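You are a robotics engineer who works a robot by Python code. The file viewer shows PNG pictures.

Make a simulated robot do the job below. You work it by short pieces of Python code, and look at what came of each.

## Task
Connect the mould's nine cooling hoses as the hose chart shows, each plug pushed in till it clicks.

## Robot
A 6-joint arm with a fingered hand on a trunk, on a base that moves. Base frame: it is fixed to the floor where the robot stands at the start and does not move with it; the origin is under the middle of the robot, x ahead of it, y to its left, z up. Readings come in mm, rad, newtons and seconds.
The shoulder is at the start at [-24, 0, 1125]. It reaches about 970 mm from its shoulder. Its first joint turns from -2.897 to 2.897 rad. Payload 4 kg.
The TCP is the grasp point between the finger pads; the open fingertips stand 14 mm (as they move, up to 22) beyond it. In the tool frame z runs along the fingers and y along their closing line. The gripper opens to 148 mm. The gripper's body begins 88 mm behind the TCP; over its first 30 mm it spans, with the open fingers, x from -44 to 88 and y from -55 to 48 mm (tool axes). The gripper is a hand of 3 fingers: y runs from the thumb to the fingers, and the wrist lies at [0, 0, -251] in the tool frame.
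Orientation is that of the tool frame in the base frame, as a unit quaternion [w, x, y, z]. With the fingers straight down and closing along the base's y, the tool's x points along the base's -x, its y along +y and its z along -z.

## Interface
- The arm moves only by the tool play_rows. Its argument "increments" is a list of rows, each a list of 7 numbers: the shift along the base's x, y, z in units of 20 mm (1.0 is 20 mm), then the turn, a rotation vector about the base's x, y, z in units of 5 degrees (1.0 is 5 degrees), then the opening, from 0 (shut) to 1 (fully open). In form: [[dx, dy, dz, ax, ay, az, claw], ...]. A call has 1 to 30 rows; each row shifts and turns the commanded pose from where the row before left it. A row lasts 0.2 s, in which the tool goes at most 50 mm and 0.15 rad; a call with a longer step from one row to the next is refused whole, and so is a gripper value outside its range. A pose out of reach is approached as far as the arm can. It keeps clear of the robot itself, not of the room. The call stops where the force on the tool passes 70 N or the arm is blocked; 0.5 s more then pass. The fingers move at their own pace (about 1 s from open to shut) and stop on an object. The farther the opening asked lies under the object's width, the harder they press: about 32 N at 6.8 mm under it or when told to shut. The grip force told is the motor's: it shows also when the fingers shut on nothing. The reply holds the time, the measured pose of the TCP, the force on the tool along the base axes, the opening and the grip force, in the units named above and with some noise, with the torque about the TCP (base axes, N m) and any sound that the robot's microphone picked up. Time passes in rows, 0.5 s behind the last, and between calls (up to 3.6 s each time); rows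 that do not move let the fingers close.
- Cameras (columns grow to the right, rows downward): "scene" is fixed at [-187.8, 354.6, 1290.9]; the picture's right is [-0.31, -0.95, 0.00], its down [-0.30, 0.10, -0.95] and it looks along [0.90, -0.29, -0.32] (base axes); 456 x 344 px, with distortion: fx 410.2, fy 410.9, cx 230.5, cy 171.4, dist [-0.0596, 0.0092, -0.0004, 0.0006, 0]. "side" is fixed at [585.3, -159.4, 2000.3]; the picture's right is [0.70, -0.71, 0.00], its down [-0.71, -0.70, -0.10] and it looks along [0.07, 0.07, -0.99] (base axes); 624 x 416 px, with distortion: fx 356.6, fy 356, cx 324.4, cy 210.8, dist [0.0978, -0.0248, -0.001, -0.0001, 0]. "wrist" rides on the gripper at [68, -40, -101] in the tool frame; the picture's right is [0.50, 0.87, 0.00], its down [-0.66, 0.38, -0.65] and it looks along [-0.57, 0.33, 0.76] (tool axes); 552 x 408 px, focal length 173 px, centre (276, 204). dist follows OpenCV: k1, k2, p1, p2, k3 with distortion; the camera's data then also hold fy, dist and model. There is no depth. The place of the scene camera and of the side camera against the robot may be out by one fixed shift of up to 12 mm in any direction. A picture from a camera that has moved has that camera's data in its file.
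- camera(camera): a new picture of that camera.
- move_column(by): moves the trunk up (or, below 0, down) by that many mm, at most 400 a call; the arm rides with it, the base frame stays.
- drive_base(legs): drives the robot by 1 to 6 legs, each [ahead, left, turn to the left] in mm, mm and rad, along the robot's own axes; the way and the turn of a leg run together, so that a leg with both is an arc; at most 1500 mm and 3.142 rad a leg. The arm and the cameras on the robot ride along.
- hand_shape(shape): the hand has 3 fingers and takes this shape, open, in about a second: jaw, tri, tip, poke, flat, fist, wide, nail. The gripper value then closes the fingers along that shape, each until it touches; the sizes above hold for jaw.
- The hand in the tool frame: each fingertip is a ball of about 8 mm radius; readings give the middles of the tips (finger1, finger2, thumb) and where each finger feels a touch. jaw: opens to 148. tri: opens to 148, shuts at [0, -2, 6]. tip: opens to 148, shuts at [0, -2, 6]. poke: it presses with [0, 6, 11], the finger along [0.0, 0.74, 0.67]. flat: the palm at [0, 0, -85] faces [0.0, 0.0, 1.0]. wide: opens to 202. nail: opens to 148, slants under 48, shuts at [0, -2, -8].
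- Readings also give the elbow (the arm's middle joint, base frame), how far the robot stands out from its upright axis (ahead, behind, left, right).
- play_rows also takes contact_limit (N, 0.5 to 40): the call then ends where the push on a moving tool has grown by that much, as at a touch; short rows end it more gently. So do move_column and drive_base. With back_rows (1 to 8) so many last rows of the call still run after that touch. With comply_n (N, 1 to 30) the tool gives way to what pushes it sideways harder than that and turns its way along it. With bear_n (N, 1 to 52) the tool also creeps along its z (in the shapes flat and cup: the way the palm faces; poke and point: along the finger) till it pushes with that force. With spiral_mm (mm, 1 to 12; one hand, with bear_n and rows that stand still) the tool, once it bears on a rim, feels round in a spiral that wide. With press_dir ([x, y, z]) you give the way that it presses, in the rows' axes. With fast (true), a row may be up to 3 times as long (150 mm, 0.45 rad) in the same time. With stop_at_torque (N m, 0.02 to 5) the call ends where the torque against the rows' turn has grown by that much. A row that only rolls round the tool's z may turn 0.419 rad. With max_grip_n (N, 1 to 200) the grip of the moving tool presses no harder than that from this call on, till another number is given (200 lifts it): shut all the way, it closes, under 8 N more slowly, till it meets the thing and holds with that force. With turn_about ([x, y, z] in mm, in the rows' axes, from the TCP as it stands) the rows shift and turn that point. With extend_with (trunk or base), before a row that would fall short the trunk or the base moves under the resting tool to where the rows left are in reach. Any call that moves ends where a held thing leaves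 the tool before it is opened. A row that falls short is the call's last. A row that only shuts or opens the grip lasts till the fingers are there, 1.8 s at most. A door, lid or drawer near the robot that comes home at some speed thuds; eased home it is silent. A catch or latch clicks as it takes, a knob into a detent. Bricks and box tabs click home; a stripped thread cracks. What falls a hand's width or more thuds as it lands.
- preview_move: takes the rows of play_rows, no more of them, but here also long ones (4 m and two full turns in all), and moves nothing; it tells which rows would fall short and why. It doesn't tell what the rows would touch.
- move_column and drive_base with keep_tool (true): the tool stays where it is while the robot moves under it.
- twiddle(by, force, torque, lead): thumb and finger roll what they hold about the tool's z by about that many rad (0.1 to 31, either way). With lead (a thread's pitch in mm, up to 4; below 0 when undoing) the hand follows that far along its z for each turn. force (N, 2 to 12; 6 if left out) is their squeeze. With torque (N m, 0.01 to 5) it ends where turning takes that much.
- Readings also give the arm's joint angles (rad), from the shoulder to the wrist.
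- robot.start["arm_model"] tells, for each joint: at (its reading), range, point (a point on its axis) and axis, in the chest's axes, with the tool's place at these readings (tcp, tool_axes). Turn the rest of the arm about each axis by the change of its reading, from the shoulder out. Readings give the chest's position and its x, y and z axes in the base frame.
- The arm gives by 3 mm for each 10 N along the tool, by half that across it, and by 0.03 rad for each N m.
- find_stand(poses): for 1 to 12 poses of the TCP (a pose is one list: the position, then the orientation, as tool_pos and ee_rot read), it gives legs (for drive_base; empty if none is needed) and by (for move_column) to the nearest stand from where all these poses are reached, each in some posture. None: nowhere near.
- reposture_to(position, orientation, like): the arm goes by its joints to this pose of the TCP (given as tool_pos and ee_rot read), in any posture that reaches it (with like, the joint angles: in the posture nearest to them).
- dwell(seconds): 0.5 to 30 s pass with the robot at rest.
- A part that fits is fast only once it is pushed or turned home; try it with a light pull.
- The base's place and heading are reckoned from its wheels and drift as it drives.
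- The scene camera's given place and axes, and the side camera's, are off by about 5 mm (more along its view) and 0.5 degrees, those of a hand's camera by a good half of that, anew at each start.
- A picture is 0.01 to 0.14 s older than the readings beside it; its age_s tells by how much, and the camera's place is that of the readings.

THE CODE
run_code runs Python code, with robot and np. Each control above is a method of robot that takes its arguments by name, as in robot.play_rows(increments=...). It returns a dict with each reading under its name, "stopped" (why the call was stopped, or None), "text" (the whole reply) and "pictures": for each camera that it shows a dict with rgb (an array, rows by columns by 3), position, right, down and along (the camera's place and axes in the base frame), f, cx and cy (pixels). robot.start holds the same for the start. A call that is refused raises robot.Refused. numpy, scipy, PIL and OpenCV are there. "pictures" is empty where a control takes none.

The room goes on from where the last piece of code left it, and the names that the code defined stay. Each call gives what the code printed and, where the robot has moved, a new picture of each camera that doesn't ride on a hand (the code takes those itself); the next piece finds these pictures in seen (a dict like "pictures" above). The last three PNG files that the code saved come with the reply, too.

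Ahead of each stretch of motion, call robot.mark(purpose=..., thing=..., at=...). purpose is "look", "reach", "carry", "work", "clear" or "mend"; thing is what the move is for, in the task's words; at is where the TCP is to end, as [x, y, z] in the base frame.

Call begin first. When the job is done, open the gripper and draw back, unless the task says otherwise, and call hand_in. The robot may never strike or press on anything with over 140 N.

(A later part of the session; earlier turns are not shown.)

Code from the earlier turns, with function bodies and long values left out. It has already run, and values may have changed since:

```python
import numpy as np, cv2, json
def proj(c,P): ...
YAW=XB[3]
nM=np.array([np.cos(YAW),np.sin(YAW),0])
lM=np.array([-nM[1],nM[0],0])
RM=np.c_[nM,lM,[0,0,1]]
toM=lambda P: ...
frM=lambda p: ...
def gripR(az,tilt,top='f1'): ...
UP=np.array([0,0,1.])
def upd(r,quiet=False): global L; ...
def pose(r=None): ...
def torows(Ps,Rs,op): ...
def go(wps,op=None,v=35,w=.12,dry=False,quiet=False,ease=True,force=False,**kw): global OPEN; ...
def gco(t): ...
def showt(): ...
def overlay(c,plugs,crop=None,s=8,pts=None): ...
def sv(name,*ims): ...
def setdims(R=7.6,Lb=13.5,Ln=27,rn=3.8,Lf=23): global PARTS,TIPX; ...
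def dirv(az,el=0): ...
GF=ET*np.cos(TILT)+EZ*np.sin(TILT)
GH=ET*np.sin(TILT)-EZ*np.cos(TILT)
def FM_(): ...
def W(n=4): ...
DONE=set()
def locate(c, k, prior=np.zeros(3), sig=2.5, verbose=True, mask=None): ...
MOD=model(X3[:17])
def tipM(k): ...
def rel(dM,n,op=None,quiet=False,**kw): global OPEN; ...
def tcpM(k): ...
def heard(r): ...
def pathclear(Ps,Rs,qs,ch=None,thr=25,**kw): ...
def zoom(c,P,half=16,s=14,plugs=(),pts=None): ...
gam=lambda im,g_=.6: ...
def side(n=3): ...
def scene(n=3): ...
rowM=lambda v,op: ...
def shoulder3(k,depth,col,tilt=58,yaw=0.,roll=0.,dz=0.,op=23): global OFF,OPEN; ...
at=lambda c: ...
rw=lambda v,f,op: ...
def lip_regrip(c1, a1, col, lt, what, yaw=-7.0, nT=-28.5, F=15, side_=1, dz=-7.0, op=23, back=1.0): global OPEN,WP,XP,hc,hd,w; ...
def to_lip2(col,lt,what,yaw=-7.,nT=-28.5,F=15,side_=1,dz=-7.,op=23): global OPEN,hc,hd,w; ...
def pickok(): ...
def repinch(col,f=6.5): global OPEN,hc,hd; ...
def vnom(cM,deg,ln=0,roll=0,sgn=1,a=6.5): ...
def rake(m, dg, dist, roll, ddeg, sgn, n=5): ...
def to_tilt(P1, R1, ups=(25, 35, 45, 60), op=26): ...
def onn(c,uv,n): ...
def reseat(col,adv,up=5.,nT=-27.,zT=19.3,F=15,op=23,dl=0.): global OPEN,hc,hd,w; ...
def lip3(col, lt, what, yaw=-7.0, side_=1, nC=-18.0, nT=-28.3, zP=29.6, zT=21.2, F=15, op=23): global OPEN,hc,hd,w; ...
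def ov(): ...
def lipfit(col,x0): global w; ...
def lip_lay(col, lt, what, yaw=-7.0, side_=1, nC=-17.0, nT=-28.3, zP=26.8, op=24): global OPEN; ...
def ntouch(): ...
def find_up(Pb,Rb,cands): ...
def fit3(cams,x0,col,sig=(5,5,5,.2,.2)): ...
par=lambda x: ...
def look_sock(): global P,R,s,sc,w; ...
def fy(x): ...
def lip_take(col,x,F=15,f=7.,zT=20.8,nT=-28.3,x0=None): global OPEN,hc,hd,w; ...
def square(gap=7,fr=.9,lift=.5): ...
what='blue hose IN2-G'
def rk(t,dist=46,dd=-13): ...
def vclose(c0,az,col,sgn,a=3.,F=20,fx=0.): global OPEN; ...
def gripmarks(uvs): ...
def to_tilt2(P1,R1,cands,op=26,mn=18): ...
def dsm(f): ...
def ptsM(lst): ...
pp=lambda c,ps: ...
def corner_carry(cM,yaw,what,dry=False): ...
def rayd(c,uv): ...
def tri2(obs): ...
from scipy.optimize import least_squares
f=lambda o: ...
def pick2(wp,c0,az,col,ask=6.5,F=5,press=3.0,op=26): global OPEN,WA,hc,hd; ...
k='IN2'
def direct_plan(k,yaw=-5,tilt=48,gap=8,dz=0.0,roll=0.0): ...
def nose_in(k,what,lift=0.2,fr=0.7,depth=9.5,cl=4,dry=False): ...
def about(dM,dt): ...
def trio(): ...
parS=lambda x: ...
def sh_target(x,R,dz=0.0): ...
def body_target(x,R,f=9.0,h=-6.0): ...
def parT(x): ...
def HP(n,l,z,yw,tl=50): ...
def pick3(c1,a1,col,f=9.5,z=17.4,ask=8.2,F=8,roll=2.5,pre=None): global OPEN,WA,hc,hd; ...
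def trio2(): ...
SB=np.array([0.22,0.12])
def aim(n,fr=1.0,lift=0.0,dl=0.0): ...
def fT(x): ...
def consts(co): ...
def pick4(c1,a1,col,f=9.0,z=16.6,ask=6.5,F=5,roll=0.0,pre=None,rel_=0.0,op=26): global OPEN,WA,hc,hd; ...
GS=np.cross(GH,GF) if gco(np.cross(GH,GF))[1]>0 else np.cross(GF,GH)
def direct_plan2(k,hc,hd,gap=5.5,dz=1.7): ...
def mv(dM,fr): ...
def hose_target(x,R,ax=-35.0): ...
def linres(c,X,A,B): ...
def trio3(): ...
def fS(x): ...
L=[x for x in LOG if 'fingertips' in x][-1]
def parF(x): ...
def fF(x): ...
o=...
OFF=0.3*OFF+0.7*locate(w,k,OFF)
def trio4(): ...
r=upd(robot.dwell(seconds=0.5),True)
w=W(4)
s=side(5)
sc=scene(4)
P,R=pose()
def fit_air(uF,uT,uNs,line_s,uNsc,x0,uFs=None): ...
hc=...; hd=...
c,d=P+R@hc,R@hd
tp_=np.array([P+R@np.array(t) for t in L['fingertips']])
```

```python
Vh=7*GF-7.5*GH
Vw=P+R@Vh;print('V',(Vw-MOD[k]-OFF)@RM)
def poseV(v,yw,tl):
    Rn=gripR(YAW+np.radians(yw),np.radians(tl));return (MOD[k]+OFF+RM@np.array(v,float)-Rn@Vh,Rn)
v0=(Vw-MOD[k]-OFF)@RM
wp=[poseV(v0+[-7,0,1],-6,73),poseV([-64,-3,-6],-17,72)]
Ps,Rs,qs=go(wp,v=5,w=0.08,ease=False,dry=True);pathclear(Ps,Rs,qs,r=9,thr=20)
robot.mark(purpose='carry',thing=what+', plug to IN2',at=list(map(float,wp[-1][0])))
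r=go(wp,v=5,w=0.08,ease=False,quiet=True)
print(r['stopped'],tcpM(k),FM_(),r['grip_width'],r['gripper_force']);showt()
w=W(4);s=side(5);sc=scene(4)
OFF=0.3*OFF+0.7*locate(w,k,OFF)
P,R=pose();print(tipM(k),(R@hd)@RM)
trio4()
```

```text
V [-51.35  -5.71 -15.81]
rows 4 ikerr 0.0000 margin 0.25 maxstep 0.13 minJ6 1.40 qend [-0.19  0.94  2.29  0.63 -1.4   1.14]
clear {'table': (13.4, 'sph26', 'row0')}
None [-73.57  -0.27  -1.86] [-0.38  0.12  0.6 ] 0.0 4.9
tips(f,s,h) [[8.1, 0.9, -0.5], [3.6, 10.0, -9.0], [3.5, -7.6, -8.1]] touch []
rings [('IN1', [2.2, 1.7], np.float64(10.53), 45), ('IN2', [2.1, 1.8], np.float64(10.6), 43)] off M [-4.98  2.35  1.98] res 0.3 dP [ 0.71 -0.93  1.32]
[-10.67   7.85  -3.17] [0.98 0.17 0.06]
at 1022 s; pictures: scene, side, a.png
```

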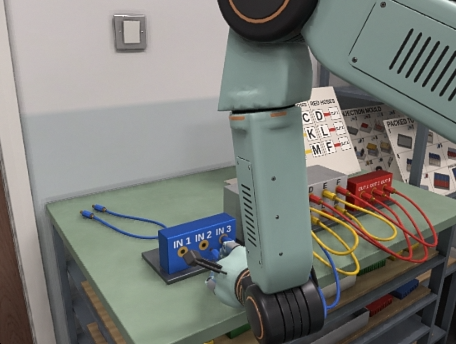

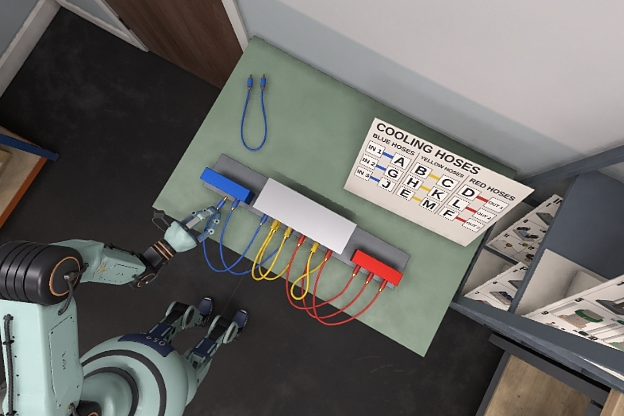

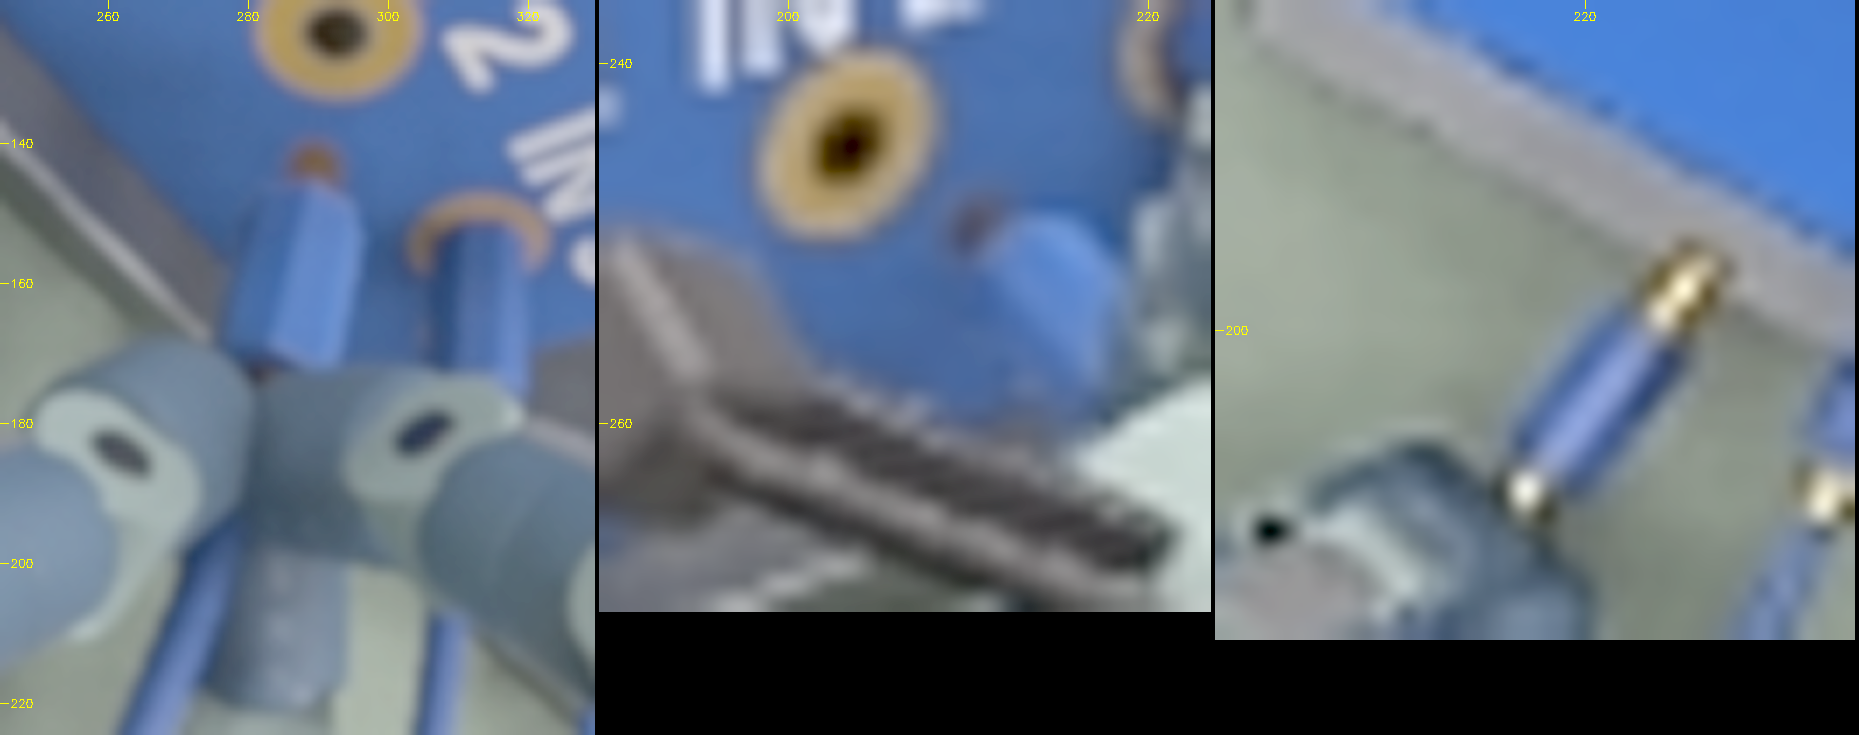

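```python
hc,hd=fit_air(None,(289.5,143.2),(225.0,197.8),None,(211.0,249.3),np.array([-10,-8,-3,-0.14,0.0]),uFs=(217.1,208.2))
c,d=P+R@hc,R@hd;hl=np.array([c+t*d for t in (-25,-30,-35,-40,-45,-50)]);trio3()
```

```text
tip [-11.   -9.1  -7. ] yaw,pitch [-3.5 -9.1] [ 0.2 -1.1 -0.7 -0.2  0.3 -0.8  1.9  0.9]
in hand [ 33.3  -2.8 -13.6] [ 0.83 -0.23 -0.5 ] ferrule [18.4  1.3 -4.5]
at 1022 s; pictures: a.png
```

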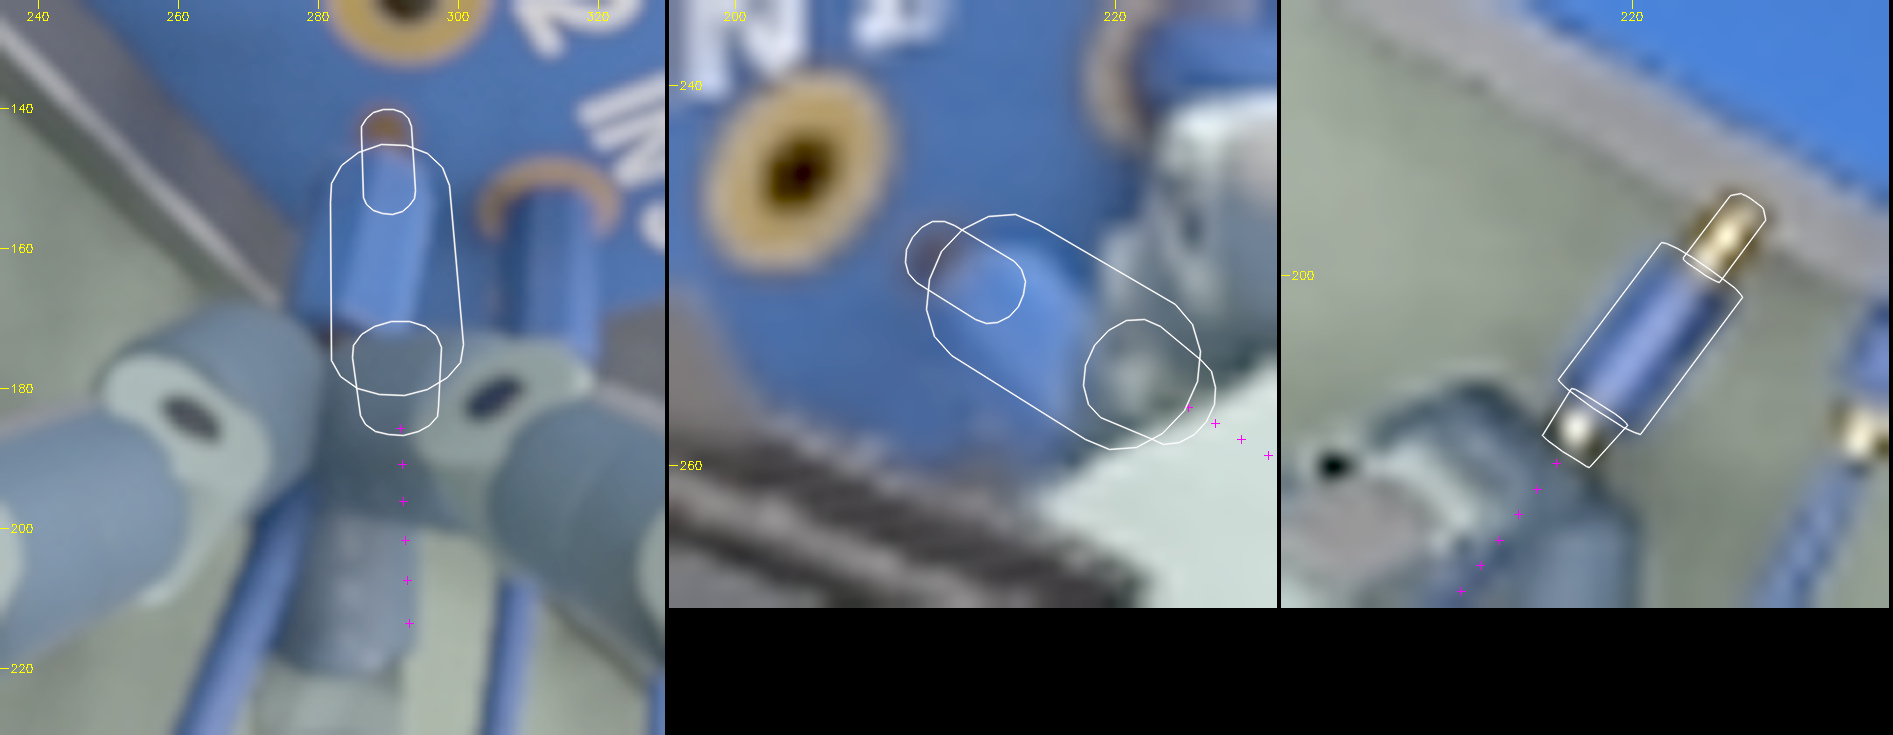

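```python
hc,hd=fit_air((283.0,174.3),(289.6,142.8),(225.0,197.8),None,(211.0,249.5),np.array([-10,-8,-3,-0.14,0.0]),uFs=(217.1,208.2))
c,d=P+R@hc,R@hd;hl=np.array([c+t*d for t in (-25,-30,-35,-40,-45,-50)]);trio3()
for t in (-22.5,-27,-31): print(t,gco(hc+t*hd))
```

```text
tip [-9.9 -9.8 -7.3] yaw,pitch [-9.7 -2.6] [ 0.2  1.9  0.4 -0.9  0.3 -1.1 -1.1 -3.   1.3  0.9]
in hand [ 32.5  -5.3 -16.9] [ 0.9  -0.13 -0.41] ferrule [16.2 -3.  -9.5]
-22.5 [12.16 -2.46 -7.69]
-27 [ 8.1  -1.89 -5.84]
-31 [ 4.49 -1.38 -4.2 ]
at 1022 s; pictures: a.png
```

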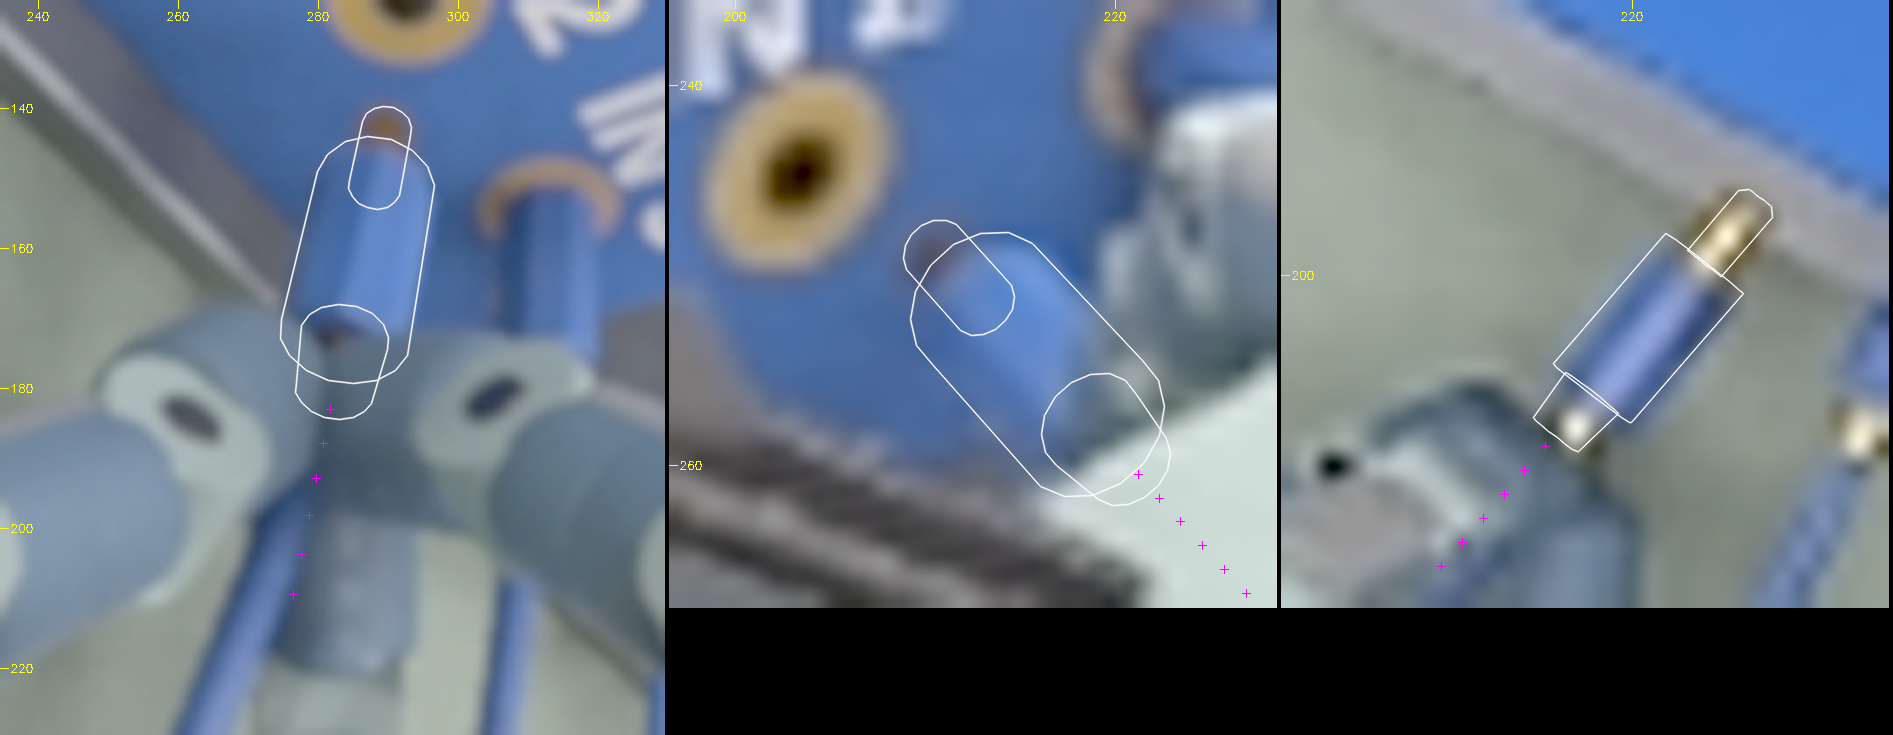

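```python
wp=[aim(-8,0.5,-2.5,-3.5),aim(-5,0.85,0.0)]
Ps,Rs,qs=go(wp,v=5,w=0.06,ease=False,dry=True);pathclear(Ps,Rs,qs,r=9,thr=15)
r=go(wp,v=5,w=0.06,ease=False,quiet=True)
print(r['stopped'],tcpM(k),FM_(),r['grip_width'],r['gripper_force']);showt()
w=W(4);s=side(5);sc=scene(4)
OFF=0.3*OFF+0.7*locate(w,k,OFF)
P,R=pose();print(tipM(k),(R@hd)@RM)
c,d=P+R@hc,R@hd;hl=np.array([c+t*d for t in (-25,-30,-35,-40,-45,-50)]);trio3()
sv('b.png',gam(overlay(w,[],(270,118,320,182),12),0.55),gam(zoom(sc,MOD[k]-14*nM,10,30),0.6),gam(zoom(s,MOD[k]-30*nM,12,26),0.7))
```

```text
rows 3 ikerr 0.0000 margin 0.23 maxstep 0.08 minJ6 1.40 qend [-0.1   0.96  2.33  0.4  -1.5   1.14]
clear {}
None [-69.7    1.38   2.27] [ 0.07 -0.12 -0.7 ] 0.0 3.4
tips(f,s,h) [[8.1, 0.9, -0.5], [3.4, 9.4, -9.2], [3.5, -7.6, -8.1]] touch []
rings [('IN1', [2.6, 1.1], np.float64(10.56), 45), ('IN2', [2.6, 1.1], np.float64(10.54), 35)] off M [-5.09  2.68  1.22] res 0.1 dP [ 0.6  -2.2   1.54]
[-5.14  0.06 -0.17] [ 1.   -0.03 -0.01]
at 1023 s; pictures: scene, side, a.png, b.png
```

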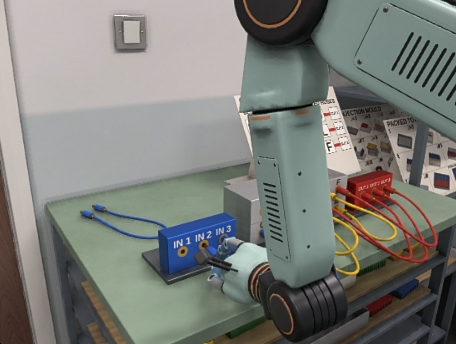

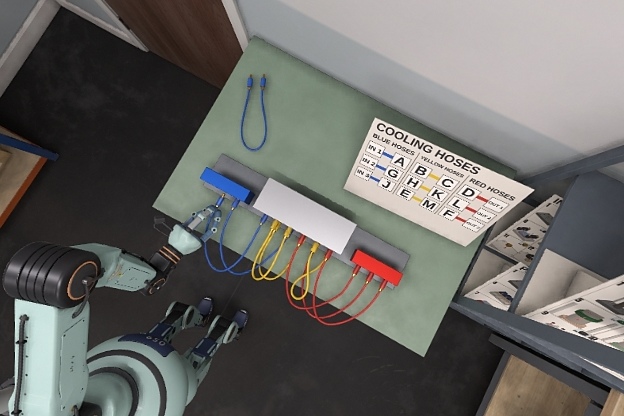

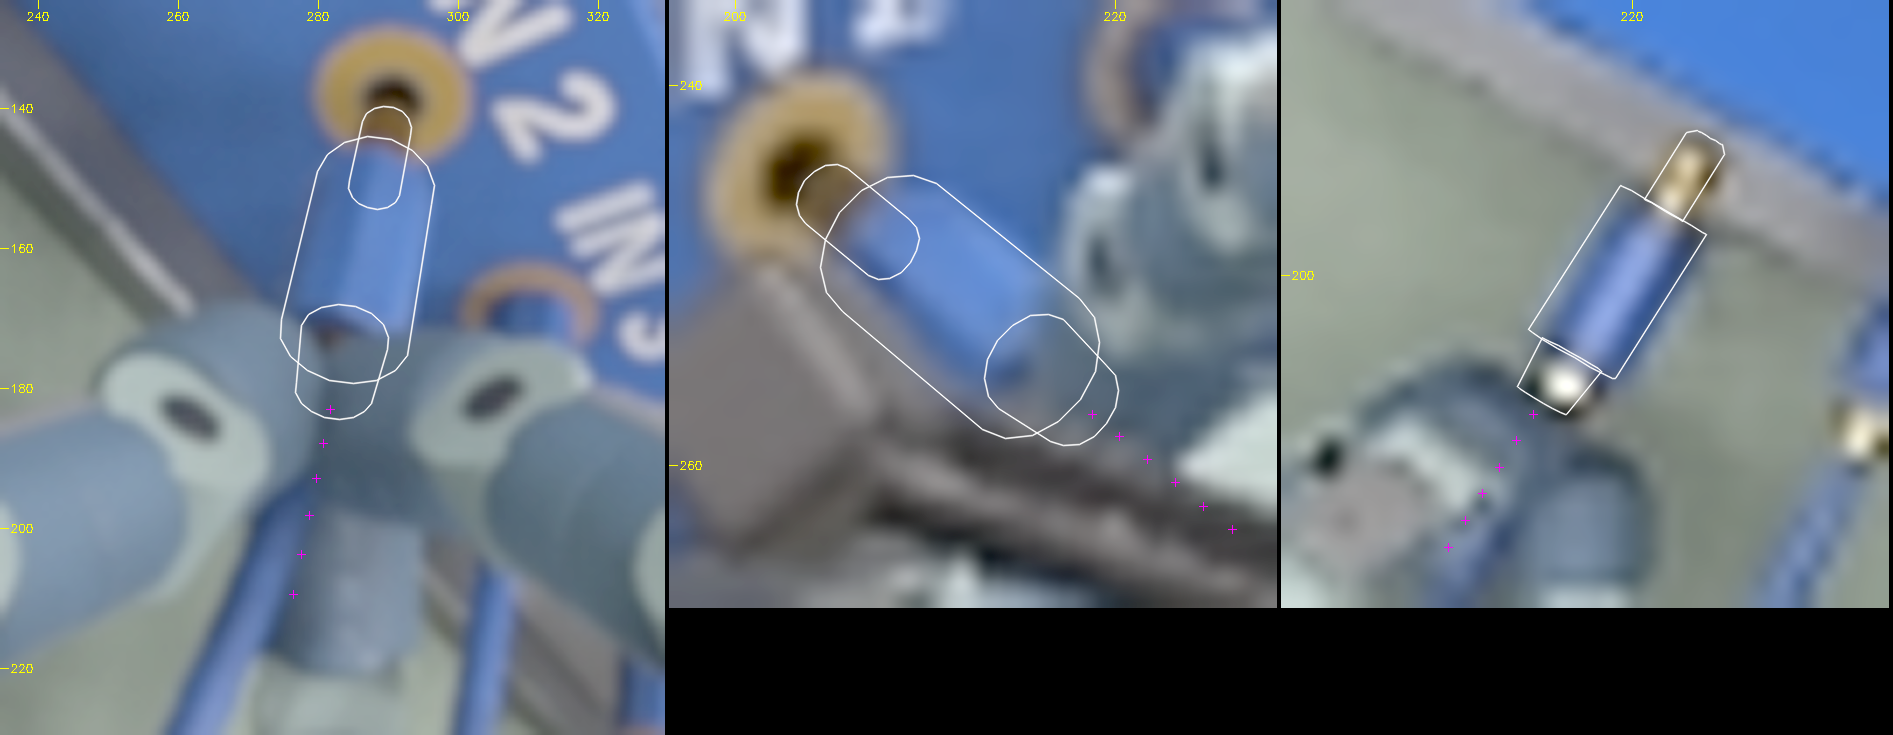

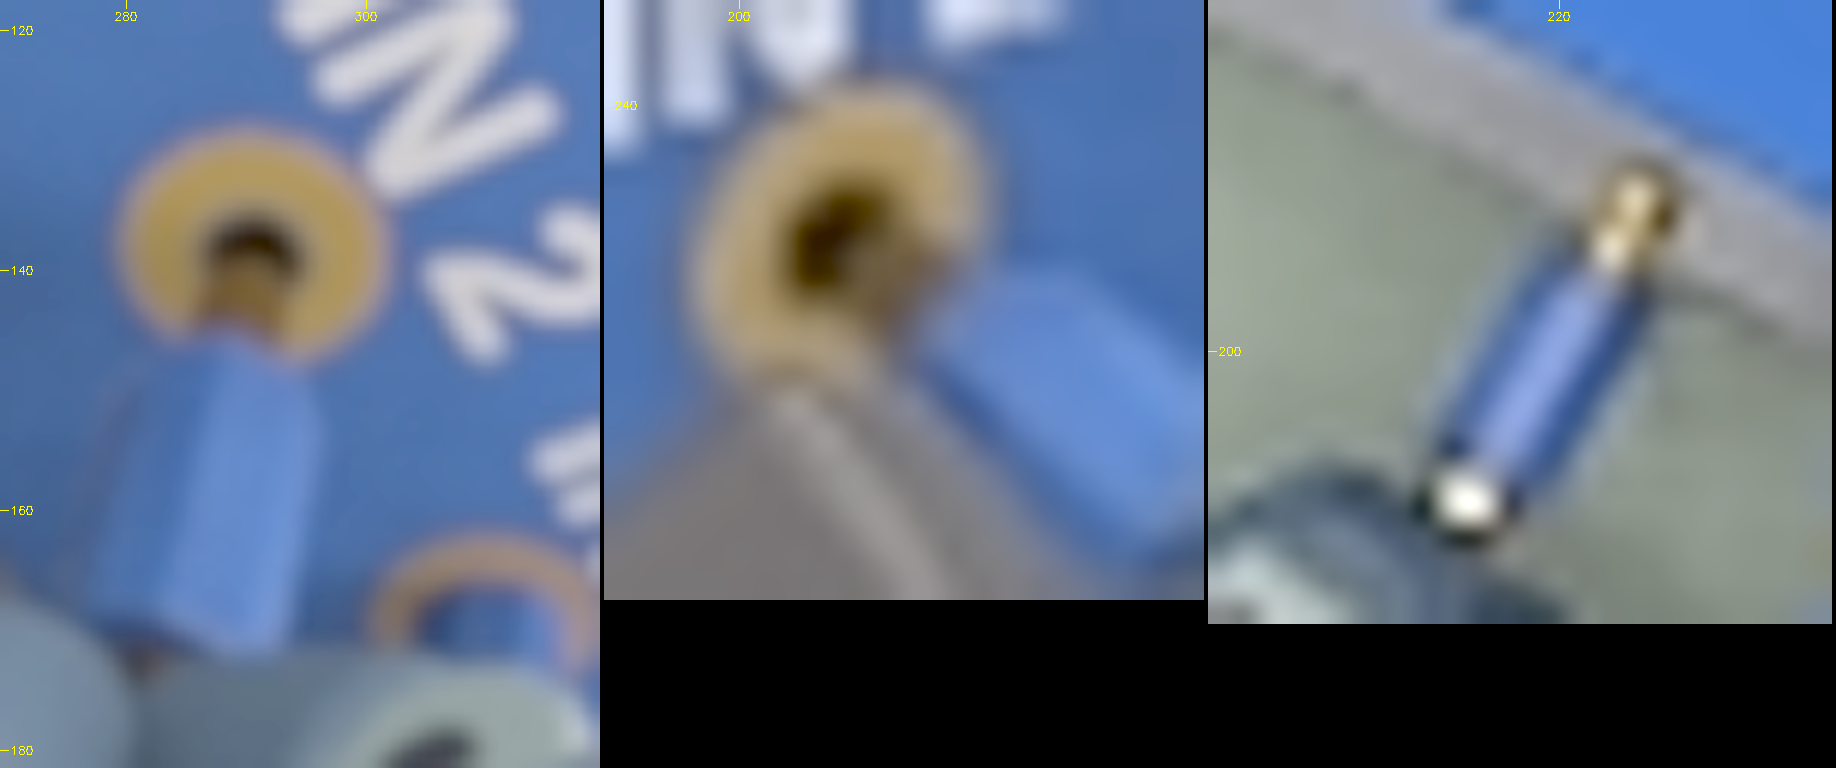

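```python
robot.mark(purpose='work',thing=what+', plug into IN2',at=list(map(float,aim(14,0)[0])))
rows=[rowM([2.5,0,0],0)]*3+[rowM([2.5,0,0.1],0)]*4
r=upd(robot.play_rows(increments=rows,contact_limit=7,max_grip_n=10),True)
print(r['stopped'],tipM(k),FM_(),r['grip_width'],r['gripper_force'],heard(r));showt()
w=W(4);s=side(5);sc=scene(4)
P,R=pose()
c,d=P+R@hc,R@hd;hl=np.array([c+t*d for t in (-25,-30,-35,-40,-45,-50)]);trio3()
```

```text
stopped in row 7: the force on the tool changed by as much as was asked; the commanded pose now lies on the row's line, as far along as the tool got [ 8.79 -0.54  2.33] [-2.44 -1.14 -0.1 ] 0.0 5.2 []
tips(f,s,h) [[8.1, 0.9, -0.5], [3.4, 9.4, -9.2], [3.1, -6.6, -8.1]] touch [[12.5, -1.0, -6.4], None, None]
at 1025 s; pictures: scene, side, a.png
```

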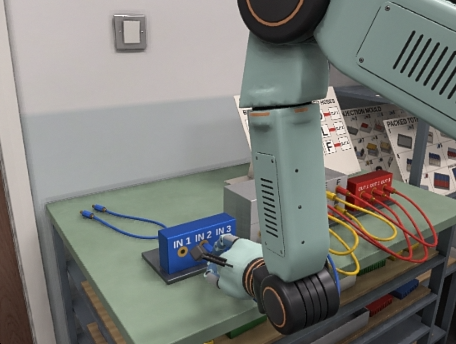

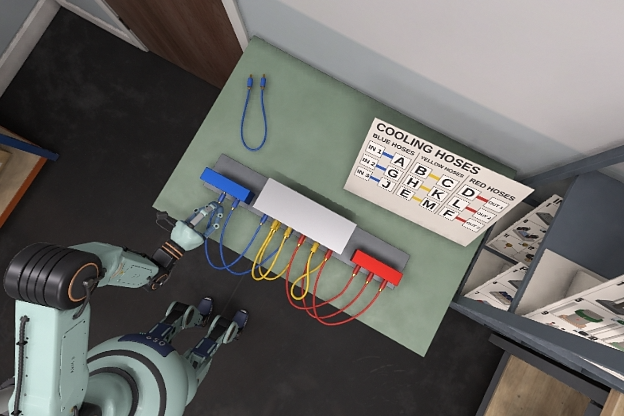

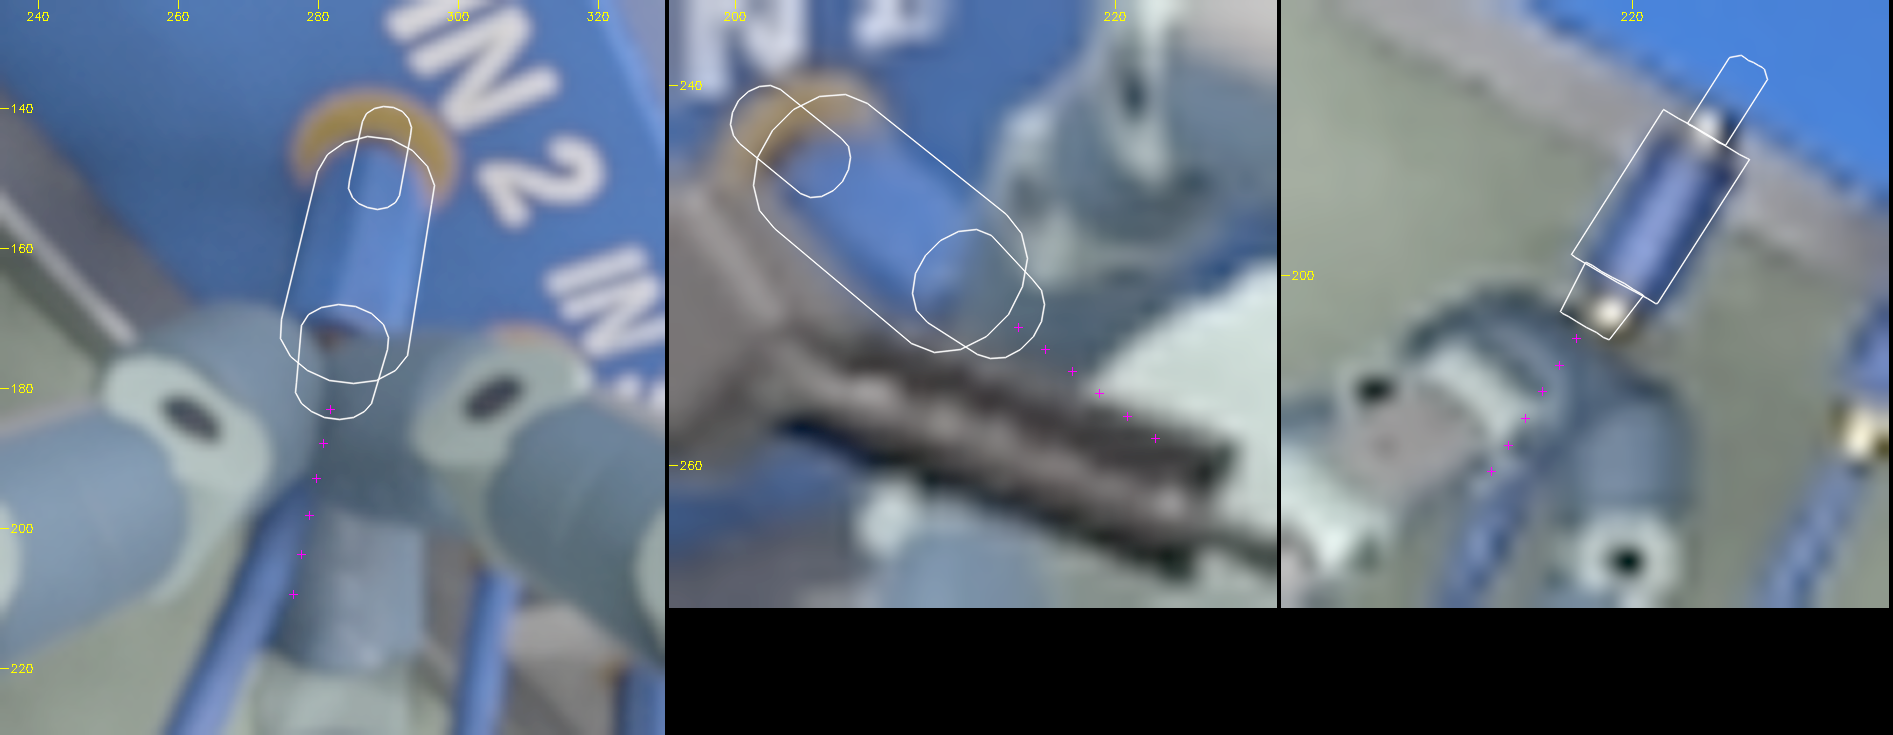

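```python
def push_ring(k,first=7.0,fmax=33,F=15):
    d=np.array([first,0,0.]);snap=False
    for i in range(6):
        r=rel(d,max(2,int(np.ceil(np.linalg.norm(d)/3))),quiet=True,max_grip_n=F);F_=FM_()
        print(i,'tip',tipM(k).round(1),'F',F_.round(1),'grip',r['gripper_force'],r['grip_width'],heard(r),r['stopped'] or '');showt()
        if heard(r): snap=True;break
        if r['stopped'] or F_[0]<-fmax or tipM(k)[0]>24: break
        d=np.array([5 if F_[0]>-fmax+9 else 2.5,np.clip(0.3*F_[1],-1.5,1.5),np.clip(0.3*F_[2],-1.5,1.5)])
    return snap
ok=push_ring(k)
w=W(4);s=side(5);sc=scene(4)
P,R=pose()
c,d=P+R@hc,R@hd;hl=np.array([c+t*d for t in (-25,-30,-35,-40,-45,-50)]);trio3()
```

```text
0 tip [10.5 -0.9  0.6] F [-12.7  -0.6   0.9] grip 4.9 0.0 [] 
tips(f,s,h) [[6.5, 1.0, -0.3], [3.4, 9.4, -9.2], [3.1, -6.6, -8.1]] touch [[11.3, 0.1, -6.6], None, [8.1, -3.9, -9.5]]
1 tip [11.4 -1.9  1.7] F [-18.9   0.3   1.9] grip 4.8 0.0 [] 
tips(f,s,h) [[6.0, 0.5, 0.3], [3.4, 9.4, -9.2], [3.1, -6.6, -8.1]] touch [[10.5, 0.6, -7.0], None, [8.5, -2.7, -9.8]]
2 tip [16.8  0.8  3. ] F [-19.4   0.7   2.6] grip 5.0 0.0 ['heard: snap'] 
tips(f,s,h) [[6.0, 0.5, 0.3], [3.4, 9.4, -9.2], [3.1, -6.6, -8.1]] touch [[10.4, 0.2, -6.5], None, [7.2, -3.5, -9.6]]
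at 1028 s; pictures: scene, side, a.png
```

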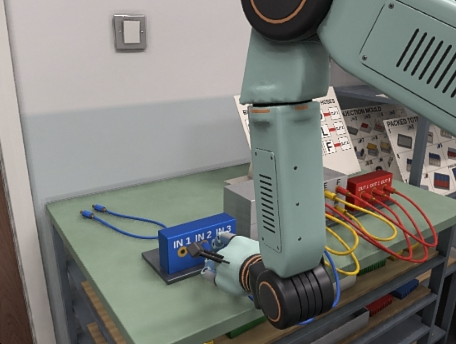

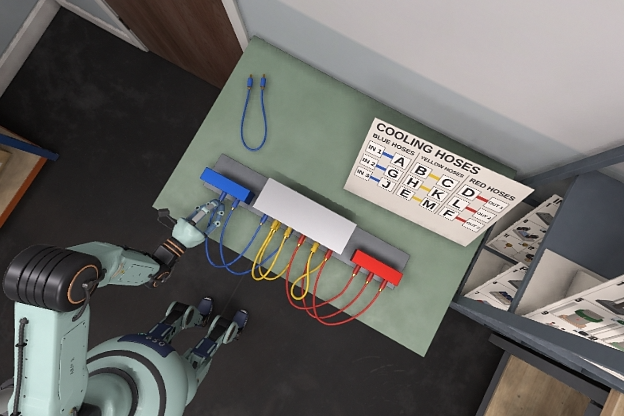

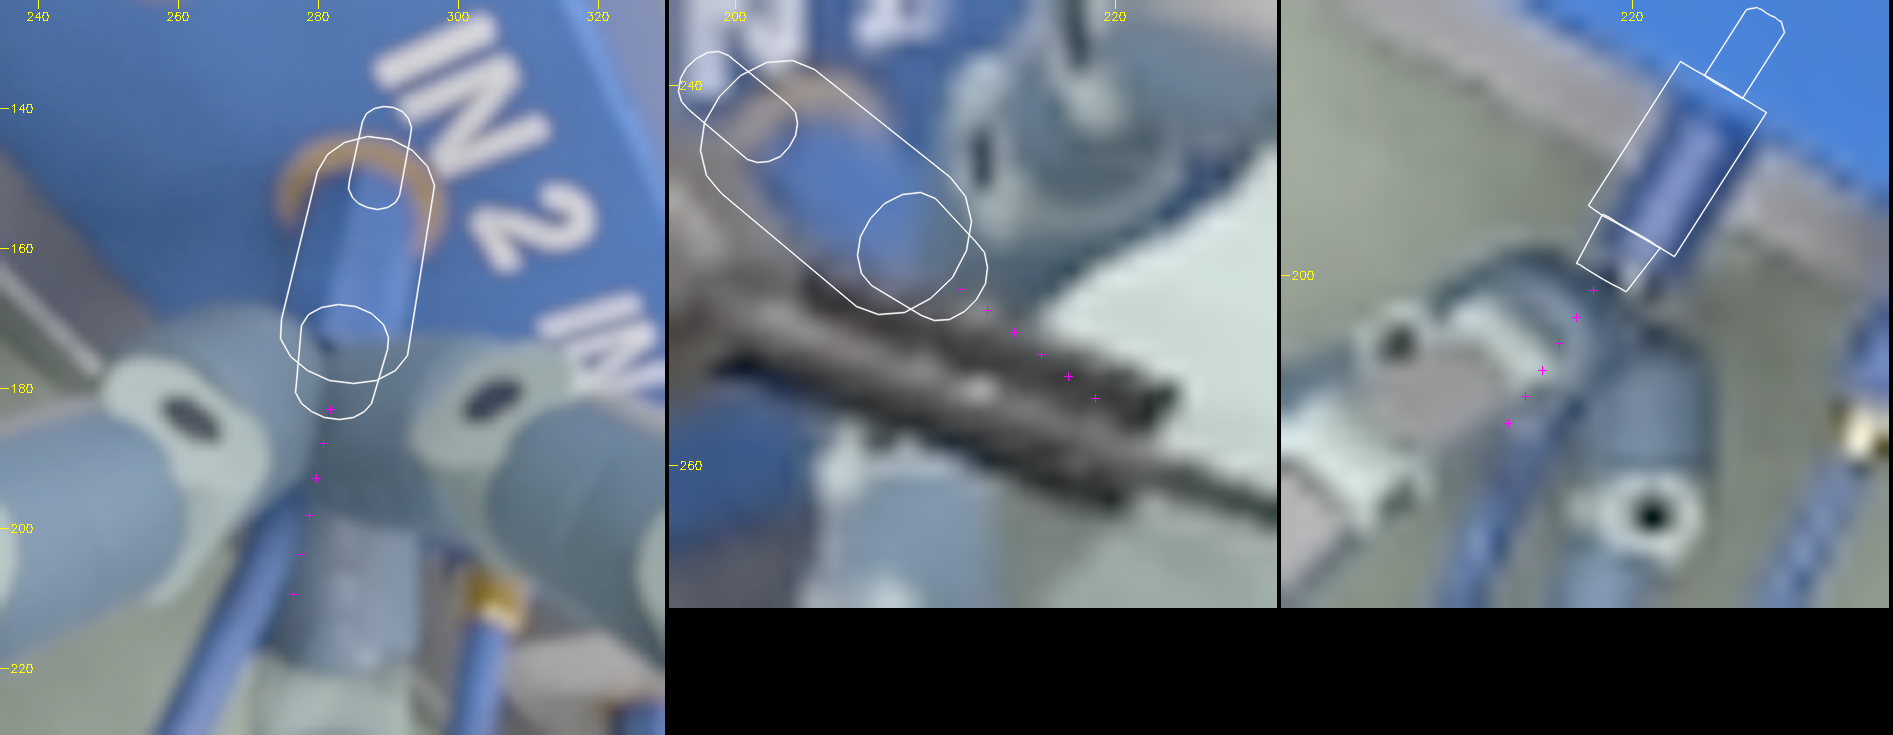

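```python
DONE.add(k)
robot.mark(purpose='work',thing=what+', light pull on plug in IN2',at=list(map(float,pose()[0]-5*nM)))
r=rel(np.array([-14.5,0,-1.0]),4,quiet=True)
print('pull',tcpM(k),FM_(),heard(r));showt()
w=W(2)
i1=gam(overlay(w,[],(245,125,330,225),6),0.6)
P,R=pose()
wp=[(P+RM@np.array([-7,0,5.]),R),(P+RM@np.array([-14,3,32.]),gripR(YAW+np.radians(-9),np.radians(66))),(P+RM@np.array([-12,8,75.]),gripR(YAW+np.radians(-12),np.radians(56)))]
Ps,Rs,qs=go(wp,v=16,dry=True);pathclear(Ps,Rs,qs,r=20,thr=10)
robot.mark(purpose='clear',thing=what+', plug in IN2',at=list(map(float,wp[-1][0])))
OPEN=25/148
r=upd(robot.play_rows(increments=[rowM([0.5,0,0],OPEN),rowM([0,0,0],OPEN)]+torows(Ps,Rs,OPEN)),True)
print(r['stopped'],toM(pose()[0]),FM_(),heard(r))
w=W(3);s=side(6);sc=scene(4)
sv('a.png',i1,gam(zoom(s,MOD['IN2']-20*nM-22*lM,22,14,plugs=[(MOD[j]-13.5*nM,nM) for j in ('IN2','IN3')]),0.7),gam(zoom(sc,MOD['IN2']-20*nM-22*lM,28,11),0.7))
sv('b.png',gam(zoom(s,frM(np.array([200,300,0.])),85,7),0.8))
```

```text
pull [-51.02  -0.97   4.62] [2.39 0.63 0.5 ] []
tips(f,s,h) [[7.1, 1.3, -0.1], [3.4, 9.4, -9.2], [2.8, -7.5, -8.2]] touch []
rows 7 ikerr 0.0001 margin 0.18 maxstep 0.14 minJ6 0.80 qend [-0.11  0.51  2.36  0.57 -0.8   0.91]
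clear {'plugIN2': (8.1, 'sph20', 'row0')}
None [-68.7  267.77 127.03] [ 0.75 -0.96  0.  ] []
at 1032 s; pictures: scene, side, a.png, b.png
```

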